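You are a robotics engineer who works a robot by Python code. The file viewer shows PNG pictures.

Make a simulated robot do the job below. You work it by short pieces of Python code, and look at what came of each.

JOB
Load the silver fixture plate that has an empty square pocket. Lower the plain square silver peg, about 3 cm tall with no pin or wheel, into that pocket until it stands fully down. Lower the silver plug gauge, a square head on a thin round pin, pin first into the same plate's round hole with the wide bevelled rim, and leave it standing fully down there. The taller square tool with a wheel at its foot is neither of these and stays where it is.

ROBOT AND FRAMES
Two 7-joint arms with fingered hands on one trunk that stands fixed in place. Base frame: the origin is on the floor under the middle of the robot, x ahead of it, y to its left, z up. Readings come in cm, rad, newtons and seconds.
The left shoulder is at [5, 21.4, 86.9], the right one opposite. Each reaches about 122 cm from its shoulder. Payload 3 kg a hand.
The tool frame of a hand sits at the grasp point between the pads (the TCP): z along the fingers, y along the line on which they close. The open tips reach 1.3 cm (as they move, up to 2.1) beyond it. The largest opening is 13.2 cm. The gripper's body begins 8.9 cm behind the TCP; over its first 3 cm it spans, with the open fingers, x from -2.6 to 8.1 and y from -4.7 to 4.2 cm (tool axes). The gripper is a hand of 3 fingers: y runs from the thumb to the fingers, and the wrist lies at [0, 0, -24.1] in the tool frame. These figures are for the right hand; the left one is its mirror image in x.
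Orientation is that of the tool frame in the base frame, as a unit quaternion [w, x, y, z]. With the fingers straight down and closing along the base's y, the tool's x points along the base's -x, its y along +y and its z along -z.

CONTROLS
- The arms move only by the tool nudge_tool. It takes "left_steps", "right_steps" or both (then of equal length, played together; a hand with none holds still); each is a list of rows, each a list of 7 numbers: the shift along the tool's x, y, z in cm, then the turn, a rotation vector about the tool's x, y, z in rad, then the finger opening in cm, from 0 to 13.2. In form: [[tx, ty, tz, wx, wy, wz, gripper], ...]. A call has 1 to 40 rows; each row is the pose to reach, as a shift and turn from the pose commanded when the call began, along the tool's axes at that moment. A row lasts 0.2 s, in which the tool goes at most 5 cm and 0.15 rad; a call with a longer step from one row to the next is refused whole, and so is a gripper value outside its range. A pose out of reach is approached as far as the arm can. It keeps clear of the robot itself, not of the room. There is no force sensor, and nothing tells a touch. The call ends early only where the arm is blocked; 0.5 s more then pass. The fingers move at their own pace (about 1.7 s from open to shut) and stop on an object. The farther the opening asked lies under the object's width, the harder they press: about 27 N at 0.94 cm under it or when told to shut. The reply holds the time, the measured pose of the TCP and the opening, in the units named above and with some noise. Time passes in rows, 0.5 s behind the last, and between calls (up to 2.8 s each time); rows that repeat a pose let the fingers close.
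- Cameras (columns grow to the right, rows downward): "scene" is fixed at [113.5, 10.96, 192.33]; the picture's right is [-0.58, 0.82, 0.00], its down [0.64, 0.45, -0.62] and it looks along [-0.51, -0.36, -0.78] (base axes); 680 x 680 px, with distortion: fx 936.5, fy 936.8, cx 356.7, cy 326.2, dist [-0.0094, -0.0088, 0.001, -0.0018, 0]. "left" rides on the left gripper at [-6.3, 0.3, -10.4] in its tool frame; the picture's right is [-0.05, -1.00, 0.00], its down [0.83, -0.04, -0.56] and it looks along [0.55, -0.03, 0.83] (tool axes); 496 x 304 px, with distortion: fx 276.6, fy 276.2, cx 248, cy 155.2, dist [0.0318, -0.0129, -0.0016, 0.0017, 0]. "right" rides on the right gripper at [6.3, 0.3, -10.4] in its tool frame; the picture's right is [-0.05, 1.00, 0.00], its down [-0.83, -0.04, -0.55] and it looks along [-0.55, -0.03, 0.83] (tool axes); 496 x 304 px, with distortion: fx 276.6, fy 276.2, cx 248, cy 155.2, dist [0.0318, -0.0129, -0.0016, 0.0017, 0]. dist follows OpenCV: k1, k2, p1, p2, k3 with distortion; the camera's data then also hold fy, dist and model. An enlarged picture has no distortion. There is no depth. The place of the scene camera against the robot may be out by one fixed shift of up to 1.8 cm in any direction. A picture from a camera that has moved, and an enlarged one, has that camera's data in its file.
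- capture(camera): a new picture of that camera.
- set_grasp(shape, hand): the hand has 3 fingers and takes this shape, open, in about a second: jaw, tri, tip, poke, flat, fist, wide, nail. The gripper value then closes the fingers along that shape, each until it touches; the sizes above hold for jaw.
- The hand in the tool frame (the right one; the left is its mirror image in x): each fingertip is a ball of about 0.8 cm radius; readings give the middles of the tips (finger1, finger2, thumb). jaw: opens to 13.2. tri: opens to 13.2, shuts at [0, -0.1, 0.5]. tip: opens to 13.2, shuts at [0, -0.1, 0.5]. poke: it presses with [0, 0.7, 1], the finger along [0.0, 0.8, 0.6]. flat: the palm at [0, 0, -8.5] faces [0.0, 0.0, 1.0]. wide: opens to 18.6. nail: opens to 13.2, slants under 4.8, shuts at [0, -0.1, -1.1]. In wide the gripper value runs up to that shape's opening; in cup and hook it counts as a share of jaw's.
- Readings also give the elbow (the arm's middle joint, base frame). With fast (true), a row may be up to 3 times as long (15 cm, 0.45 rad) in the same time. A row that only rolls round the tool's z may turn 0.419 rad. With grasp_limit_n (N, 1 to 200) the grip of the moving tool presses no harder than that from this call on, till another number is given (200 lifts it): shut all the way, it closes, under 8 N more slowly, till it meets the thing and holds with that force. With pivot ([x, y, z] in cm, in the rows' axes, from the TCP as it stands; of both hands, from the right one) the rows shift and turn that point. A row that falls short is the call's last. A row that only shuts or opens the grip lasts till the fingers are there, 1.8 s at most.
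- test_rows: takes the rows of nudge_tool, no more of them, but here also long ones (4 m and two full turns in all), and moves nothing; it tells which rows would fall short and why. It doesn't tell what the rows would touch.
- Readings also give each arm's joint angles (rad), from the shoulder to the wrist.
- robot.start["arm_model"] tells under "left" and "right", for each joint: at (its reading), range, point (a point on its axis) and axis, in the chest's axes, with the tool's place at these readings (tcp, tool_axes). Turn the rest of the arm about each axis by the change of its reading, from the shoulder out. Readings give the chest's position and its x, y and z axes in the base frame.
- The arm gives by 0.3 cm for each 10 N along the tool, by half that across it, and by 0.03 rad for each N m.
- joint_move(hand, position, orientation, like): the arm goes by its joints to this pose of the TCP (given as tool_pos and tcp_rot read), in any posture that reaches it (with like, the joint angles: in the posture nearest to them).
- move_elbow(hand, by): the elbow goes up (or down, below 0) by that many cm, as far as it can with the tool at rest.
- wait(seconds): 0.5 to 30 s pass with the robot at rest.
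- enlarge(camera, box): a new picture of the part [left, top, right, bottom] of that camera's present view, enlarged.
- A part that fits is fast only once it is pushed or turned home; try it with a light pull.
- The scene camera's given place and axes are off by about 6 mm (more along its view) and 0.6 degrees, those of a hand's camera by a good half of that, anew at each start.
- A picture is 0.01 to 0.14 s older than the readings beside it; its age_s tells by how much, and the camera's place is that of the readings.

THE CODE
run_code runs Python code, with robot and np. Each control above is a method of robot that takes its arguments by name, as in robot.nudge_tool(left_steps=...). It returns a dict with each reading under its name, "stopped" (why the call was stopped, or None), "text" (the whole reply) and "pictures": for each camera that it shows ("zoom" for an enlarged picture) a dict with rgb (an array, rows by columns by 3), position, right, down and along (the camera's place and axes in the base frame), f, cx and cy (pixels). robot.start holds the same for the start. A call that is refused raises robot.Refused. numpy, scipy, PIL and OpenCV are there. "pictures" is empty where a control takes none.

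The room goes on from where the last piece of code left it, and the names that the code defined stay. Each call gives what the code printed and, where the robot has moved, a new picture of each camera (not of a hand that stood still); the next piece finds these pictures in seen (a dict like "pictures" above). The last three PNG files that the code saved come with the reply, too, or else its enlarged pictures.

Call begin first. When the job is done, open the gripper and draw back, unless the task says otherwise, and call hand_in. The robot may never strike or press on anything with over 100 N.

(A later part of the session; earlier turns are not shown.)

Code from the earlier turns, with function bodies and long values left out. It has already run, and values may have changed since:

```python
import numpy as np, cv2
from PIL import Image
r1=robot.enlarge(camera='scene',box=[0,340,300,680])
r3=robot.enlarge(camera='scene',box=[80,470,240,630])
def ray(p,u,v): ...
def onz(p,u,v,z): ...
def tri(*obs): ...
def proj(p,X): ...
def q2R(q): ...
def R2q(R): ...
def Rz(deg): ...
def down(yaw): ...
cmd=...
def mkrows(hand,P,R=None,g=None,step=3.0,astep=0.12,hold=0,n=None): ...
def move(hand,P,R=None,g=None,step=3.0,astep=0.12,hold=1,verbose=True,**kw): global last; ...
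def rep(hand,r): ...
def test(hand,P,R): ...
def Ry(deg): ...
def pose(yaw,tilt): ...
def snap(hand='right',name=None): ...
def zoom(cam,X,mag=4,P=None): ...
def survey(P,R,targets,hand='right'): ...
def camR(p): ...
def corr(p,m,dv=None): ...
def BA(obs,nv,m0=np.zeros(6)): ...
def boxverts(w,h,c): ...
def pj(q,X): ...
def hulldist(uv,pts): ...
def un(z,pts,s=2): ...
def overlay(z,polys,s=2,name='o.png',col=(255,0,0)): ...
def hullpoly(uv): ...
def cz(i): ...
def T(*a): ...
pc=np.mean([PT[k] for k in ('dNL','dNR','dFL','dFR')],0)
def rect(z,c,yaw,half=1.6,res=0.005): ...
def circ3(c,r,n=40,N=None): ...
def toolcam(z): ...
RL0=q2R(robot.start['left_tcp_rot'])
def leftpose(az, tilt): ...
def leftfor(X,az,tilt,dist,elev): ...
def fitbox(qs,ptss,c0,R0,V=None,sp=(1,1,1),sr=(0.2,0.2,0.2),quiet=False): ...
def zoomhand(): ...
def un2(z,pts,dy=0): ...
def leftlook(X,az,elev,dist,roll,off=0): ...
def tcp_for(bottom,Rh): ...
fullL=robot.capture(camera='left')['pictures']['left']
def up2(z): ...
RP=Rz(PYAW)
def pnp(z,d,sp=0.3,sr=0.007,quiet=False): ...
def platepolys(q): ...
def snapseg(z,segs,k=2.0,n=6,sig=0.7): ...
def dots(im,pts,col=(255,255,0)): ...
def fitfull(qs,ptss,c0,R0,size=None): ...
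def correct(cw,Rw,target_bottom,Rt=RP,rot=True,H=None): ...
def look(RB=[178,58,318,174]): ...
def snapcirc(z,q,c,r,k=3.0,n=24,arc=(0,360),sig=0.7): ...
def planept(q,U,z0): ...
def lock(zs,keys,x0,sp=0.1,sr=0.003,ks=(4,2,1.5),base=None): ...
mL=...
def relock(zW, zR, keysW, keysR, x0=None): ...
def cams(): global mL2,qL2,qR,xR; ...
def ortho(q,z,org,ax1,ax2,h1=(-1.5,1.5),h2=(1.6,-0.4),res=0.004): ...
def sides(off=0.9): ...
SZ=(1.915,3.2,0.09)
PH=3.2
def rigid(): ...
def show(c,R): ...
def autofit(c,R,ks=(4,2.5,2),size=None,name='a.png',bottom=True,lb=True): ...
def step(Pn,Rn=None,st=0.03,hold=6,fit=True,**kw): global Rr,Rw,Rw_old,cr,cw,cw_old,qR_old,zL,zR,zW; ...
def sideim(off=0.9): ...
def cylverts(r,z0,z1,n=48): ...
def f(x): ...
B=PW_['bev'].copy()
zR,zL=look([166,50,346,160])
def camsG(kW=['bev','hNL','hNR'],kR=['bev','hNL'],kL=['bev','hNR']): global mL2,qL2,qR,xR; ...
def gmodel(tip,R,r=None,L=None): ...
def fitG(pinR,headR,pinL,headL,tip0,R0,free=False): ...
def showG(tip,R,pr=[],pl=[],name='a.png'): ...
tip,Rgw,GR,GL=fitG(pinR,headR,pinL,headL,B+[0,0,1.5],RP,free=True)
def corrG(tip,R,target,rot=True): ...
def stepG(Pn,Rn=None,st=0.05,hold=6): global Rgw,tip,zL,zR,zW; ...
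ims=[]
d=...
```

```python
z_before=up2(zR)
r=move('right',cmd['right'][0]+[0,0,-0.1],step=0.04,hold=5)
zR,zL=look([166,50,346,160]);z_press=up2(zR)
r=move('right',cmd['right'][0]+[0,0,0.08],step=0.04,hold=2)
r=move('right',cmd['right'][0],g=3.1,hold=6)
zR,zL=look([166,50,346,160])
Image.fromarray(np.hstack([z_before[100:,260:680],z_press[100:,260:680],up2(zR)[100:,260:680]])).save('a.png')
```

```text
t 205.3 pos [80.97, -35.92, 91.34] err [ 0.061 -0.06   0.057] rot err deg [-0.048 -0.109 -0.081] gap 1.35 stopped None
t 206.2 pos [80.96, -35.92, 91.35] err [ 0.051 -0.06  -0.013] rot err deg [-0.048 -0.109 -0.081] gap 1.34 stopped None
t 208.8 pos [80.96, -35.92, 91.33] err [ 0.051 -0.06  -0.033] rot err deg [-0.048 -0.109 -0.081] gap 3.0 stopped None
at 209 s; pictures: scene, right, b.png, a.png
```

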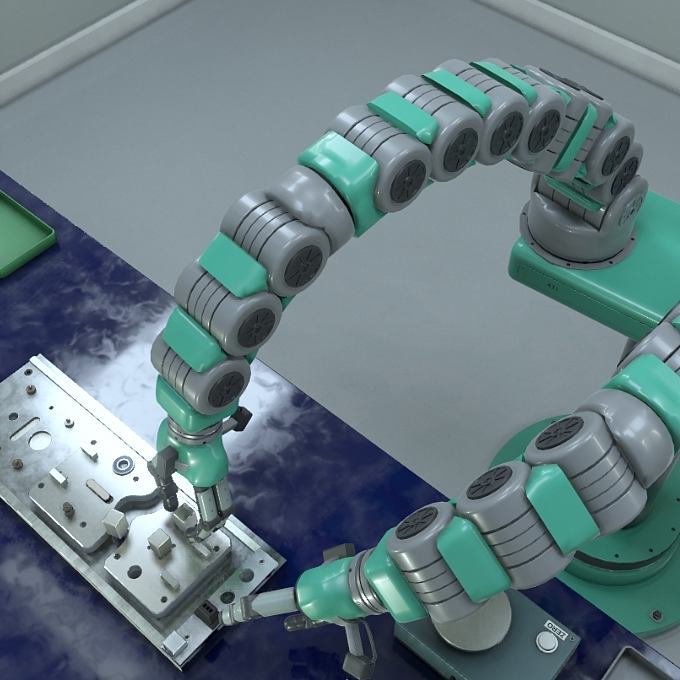

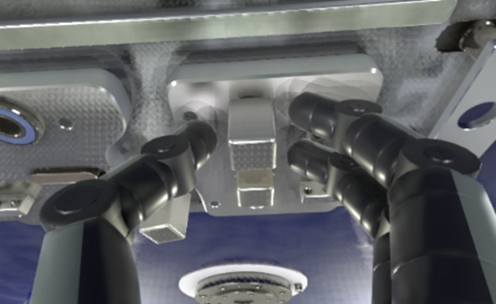

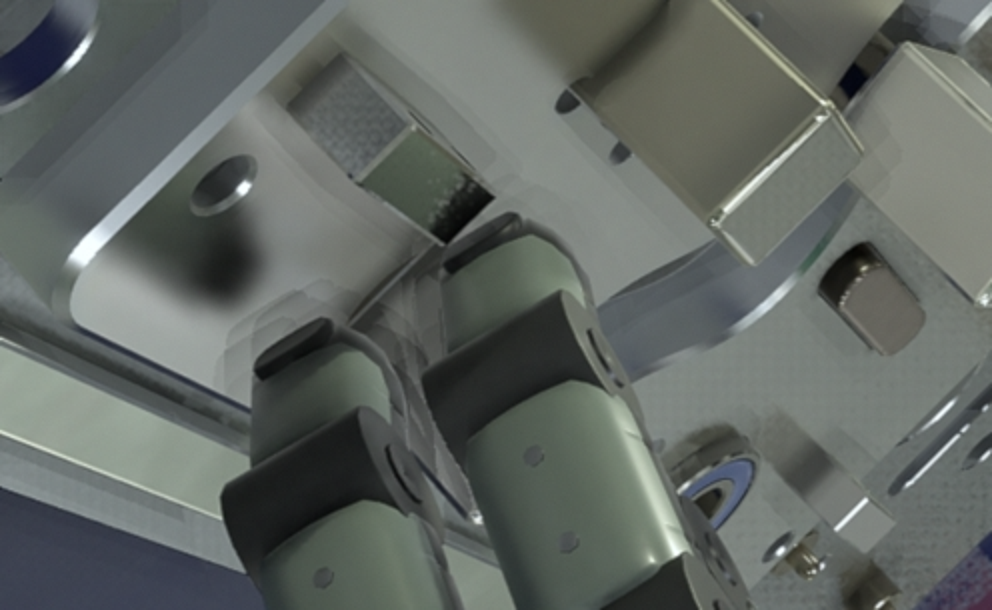

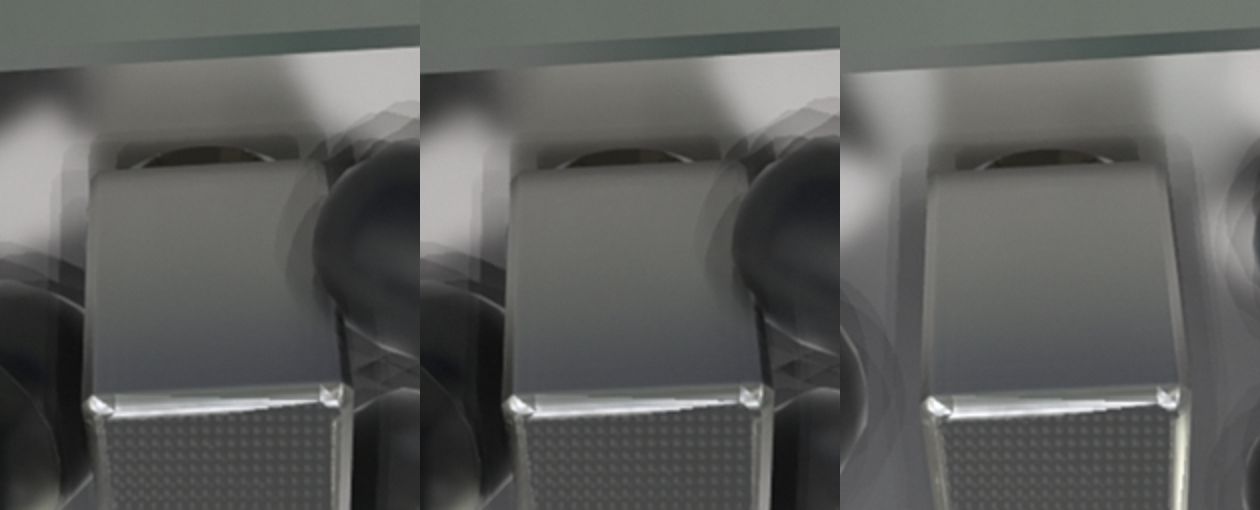

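```python
r=move('right',cmd['right'][0]+[-0.1,0,2.6],step=0.4,hold=0)
r=move('right',cmd['right'][0]+[-3,0,4],step=0.8,hold=0)
r=move('right',cmd['right'][0],g=10,hold=3)
u,v=proj(corr(fullL,mL),B+RP[:,0]*2+[0,0,1.2])[0];LB4=[int(u-58),int(v-40),int(u+58),int(v+40)]
zL=robot.enlarge(camera='left',box=LB4)['pictures']['zoom']
mL2=lock([zL],[['hNR','dNR','dFR']],mL,sp=0.3,sr=0.007,base=np.zeros(6),ks=(2,1.5));qL2=corr(zL,mL2)
pin,head=gmodel(B-[0,0,GL],RP);V=boxverts(*SZ)@RP.T+pc+[0,0,PH/2-0.9]
overlay(zL,[hullpoly(pj(qL2,head)),hullpoly(pj(qL2,V))],name='a.png')
Image.fromarray(ortho(qL2,zL,pc+RP[:,1]*0.97,RP[:,0],RP[:,2],h1=(-6,2),h2=(4,-0.6),res=0.007)).save('b.png')
zz=zoom('right',B+RP[:,0]*1.5+[0,0,1],3);Image.fromarray(up2(zz)).save('c.png')
```

```text
t 210.5 pos [80.84, -35.96, 94.04] err [ 0.031 -0.1    0.077] rot err deg [-0.182 -0.217  0.017] gap 3.0 stopped None
t 212.2 pos [77.97, -36.01, 98.02] err [ 0.161 -0.15   0.057] rot err deg [-0.182 -0.217  0.017] gap 3.0 stopped None
t 214.4 pos [77.98, -35.98, 98.01] err [ 0.171 -0.12   0.047] rot err deg [-0.063 -0.109  0.032] gap 9.72 stopped None
lock [ 0.188  0.336 -0.173] [-0.483 -0.239  0.499] n 72 med px 0.08206179821340968
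at 214 s; pictures: scene, right, a.png, b.png, c.png
```

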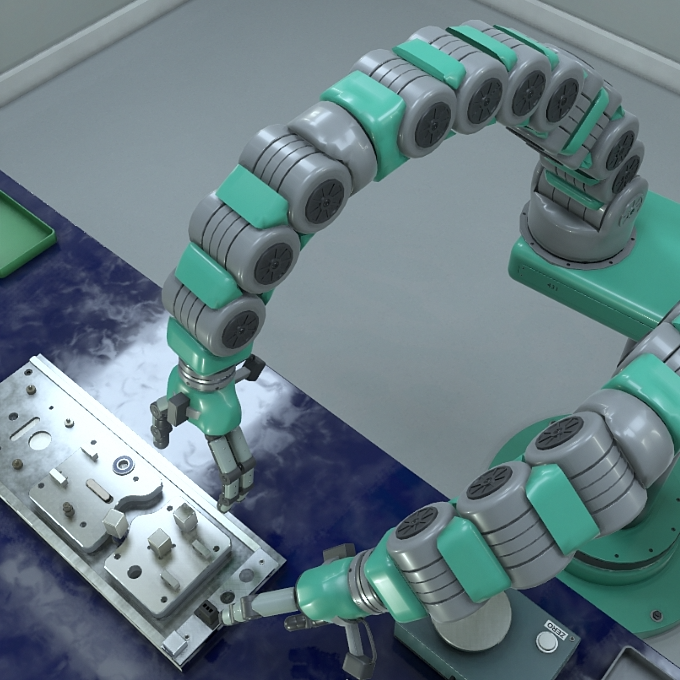

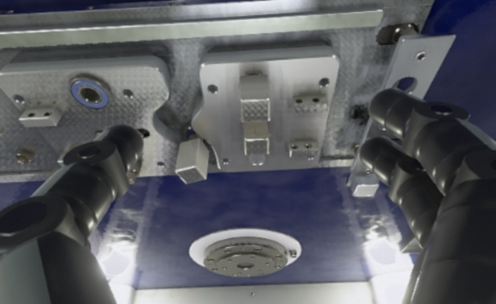

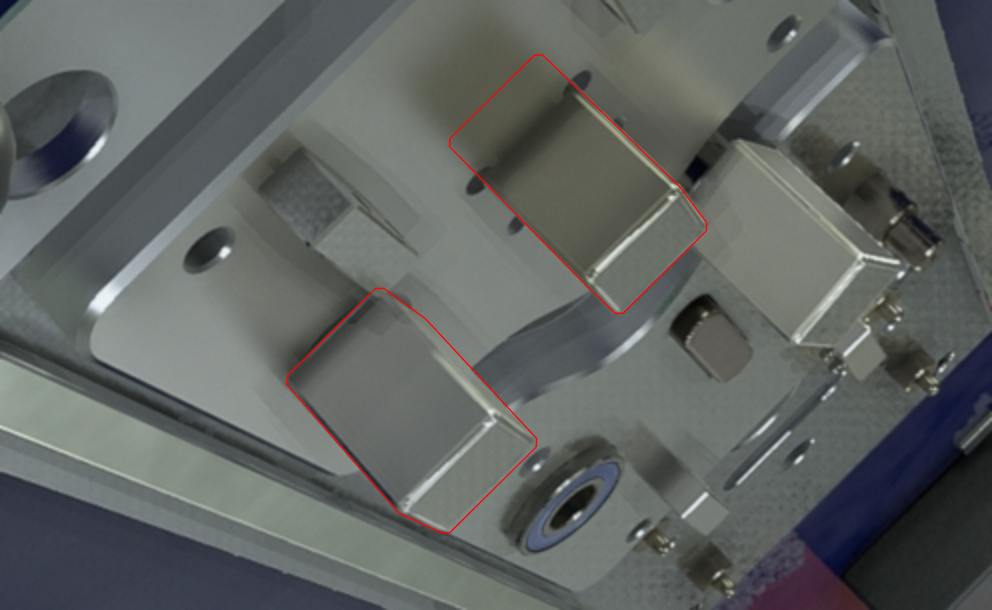

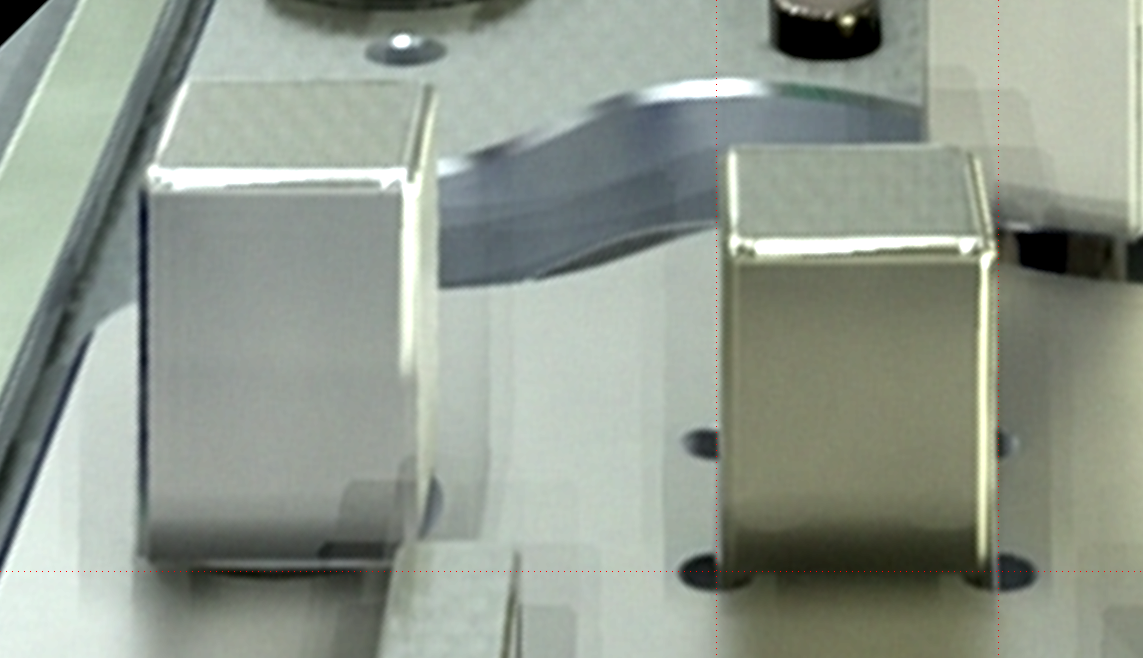

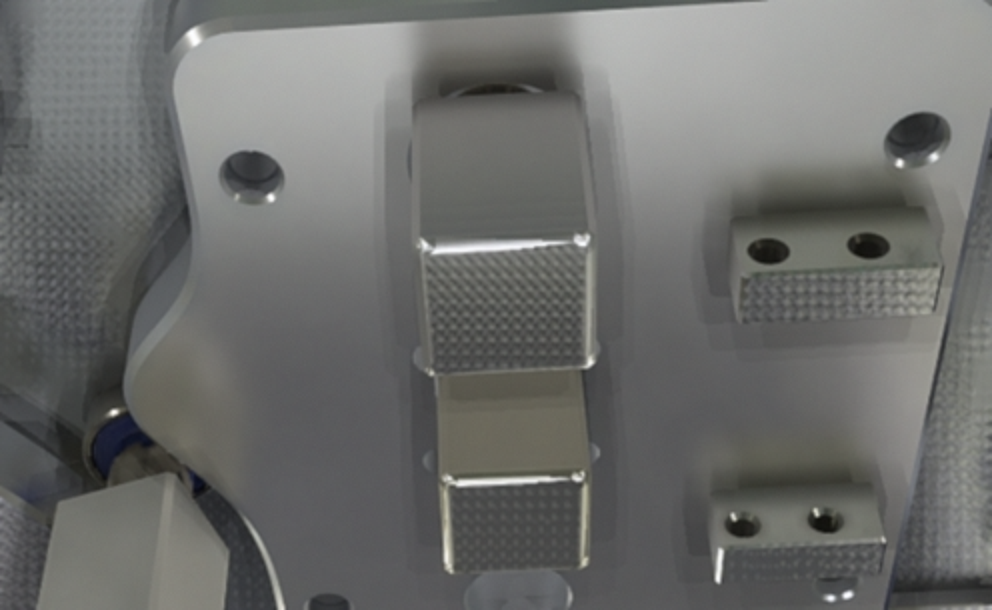

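```python
print(test('right',(55,-38,110),pose(-5,8)).split('\n')[0])
r=move('right',(55,-38,110),pose(-5,8),g=13.2,step=2)
PL,RL,_=cmd['left']
print(test('left',PL+[-4,5,9],RL).split('\n')[0])
r=move('left',PL+[-4,5,9],step=1.5,hold=0)
t=test('left',(55,0,114),RL0);print(t.split('\n')[0])
if t.startswith('every'): r=move('left',(55,0,114),RL0,g=13.2,step=2,astep=0.08)
robot.wait(seconds=2)
e=robot.enlarge(camera='scene',box=[0,340,300,680])['pictures']['zoom']
Image.fromarray(np.hstack([r1['pictures']['zoom']['rgb'],e['rgb']])).save('a.png')
e=robot.enlarge(camera='scene',box=[80,470,240,630])['pictures']['zoom']
Image.fromarray(np.hstack([r3['pictures']['zoom']['rgb'],e['rgb']])).save('b.png')
```

```text
every row is in reach
t 217.5 pos [55.06, -38.11, 110.05] err [ 0.06 -0.11  0.05] rot err deg [ 0.111 -0.274 -0.05 ] gap 13.08 stopped None
every row is in reach
t 219.5 pos [82.7, -13.96, 106.28] err [ 0.039 -0.051  0.123] rot err deg [0.044 0.011 0.046] gap 6.89 stopped None
every row is in reach
t 223.8 pos [54.92, 0.17, 114.03] err [-0.08  0.17  0.03] rot err deg [ 0.111 -0.027 -0.223] gap 13.14 stopped None
at 226 s; pictures: scene, right, left, a.png, b.png
```

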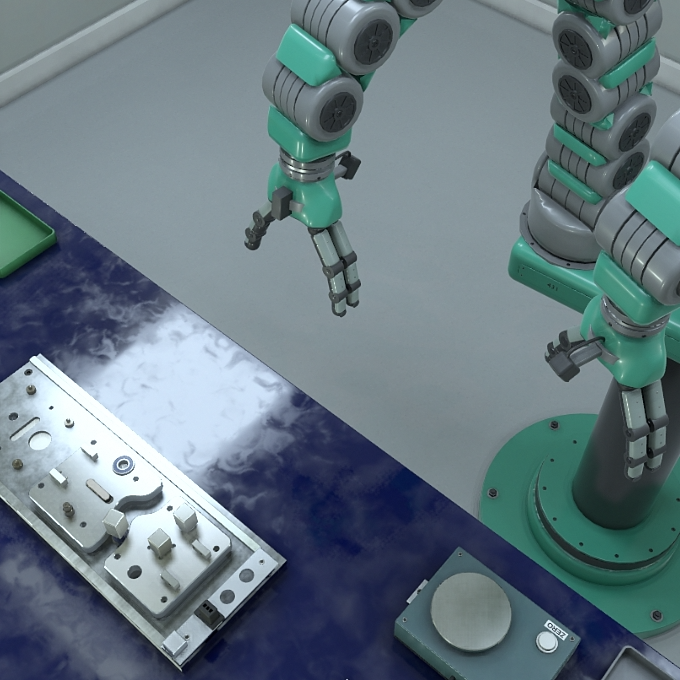

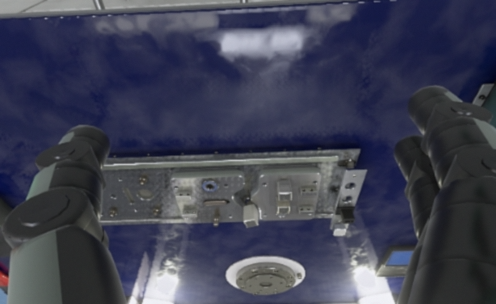

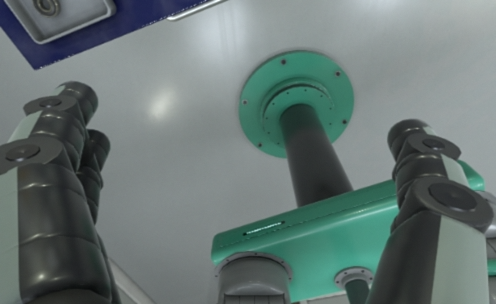

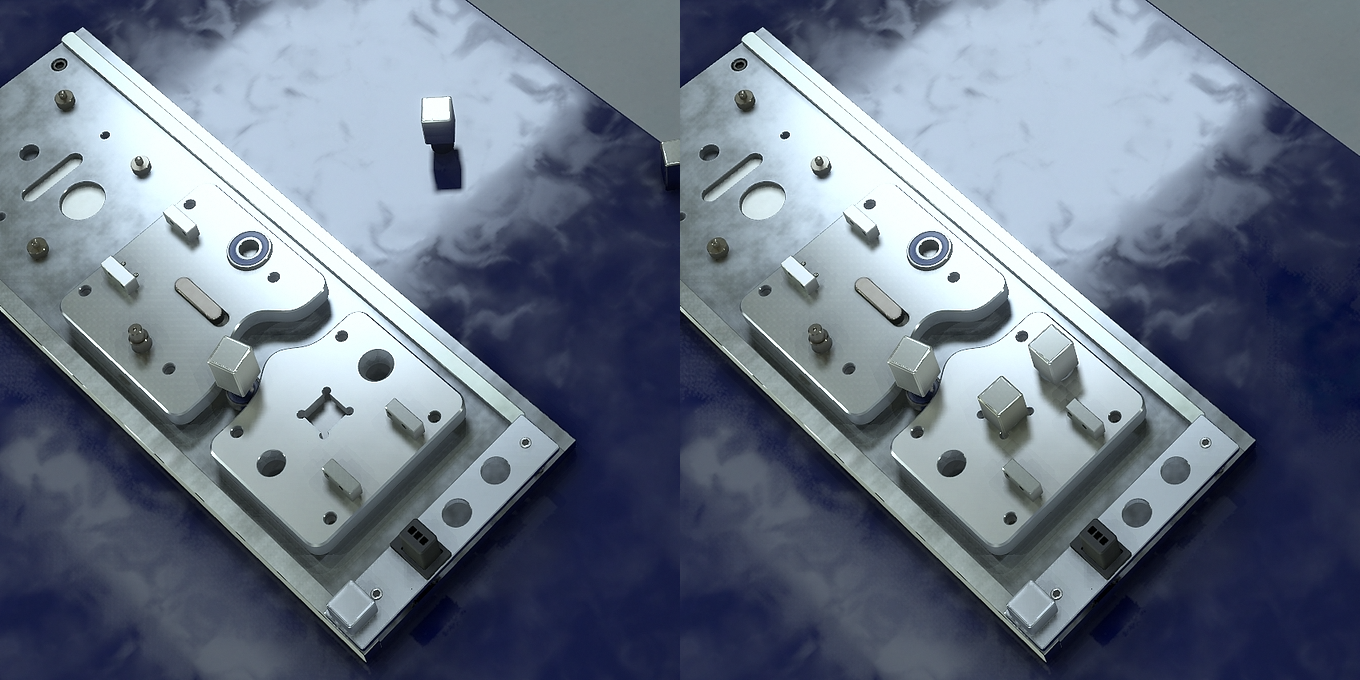

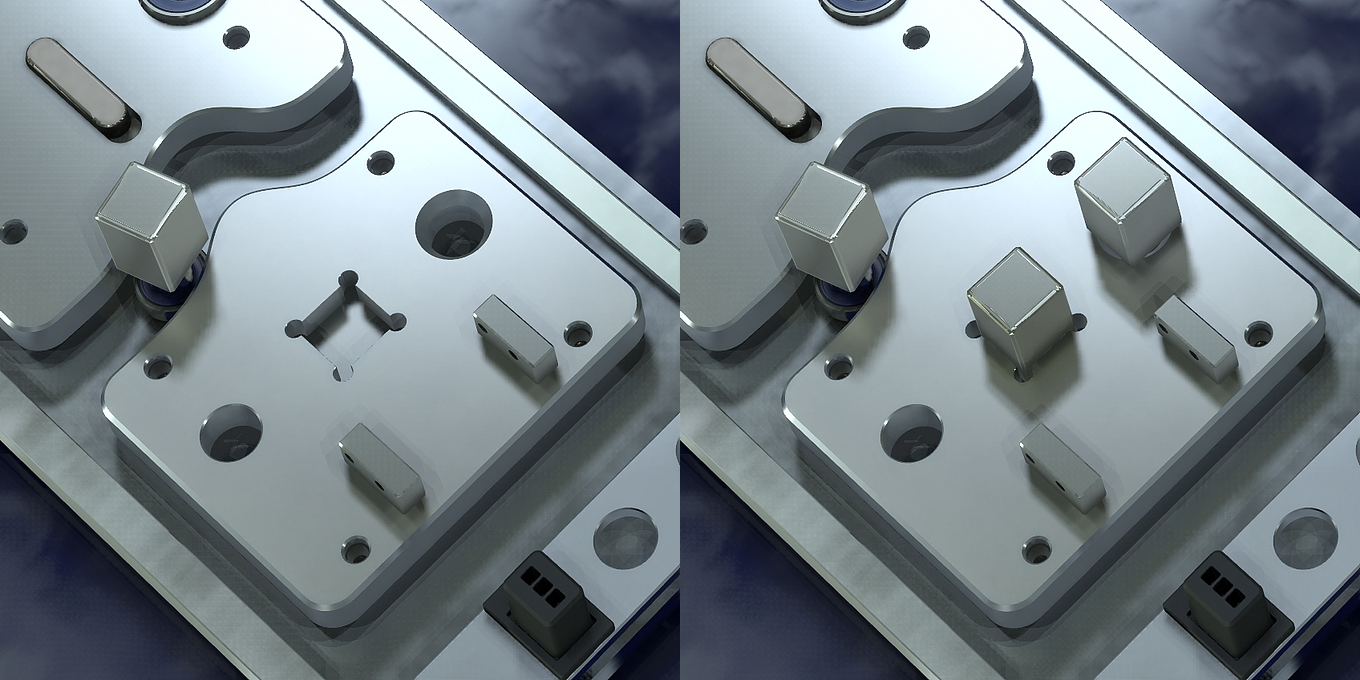

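Request:
hand_in()

```text
Handed in.
```

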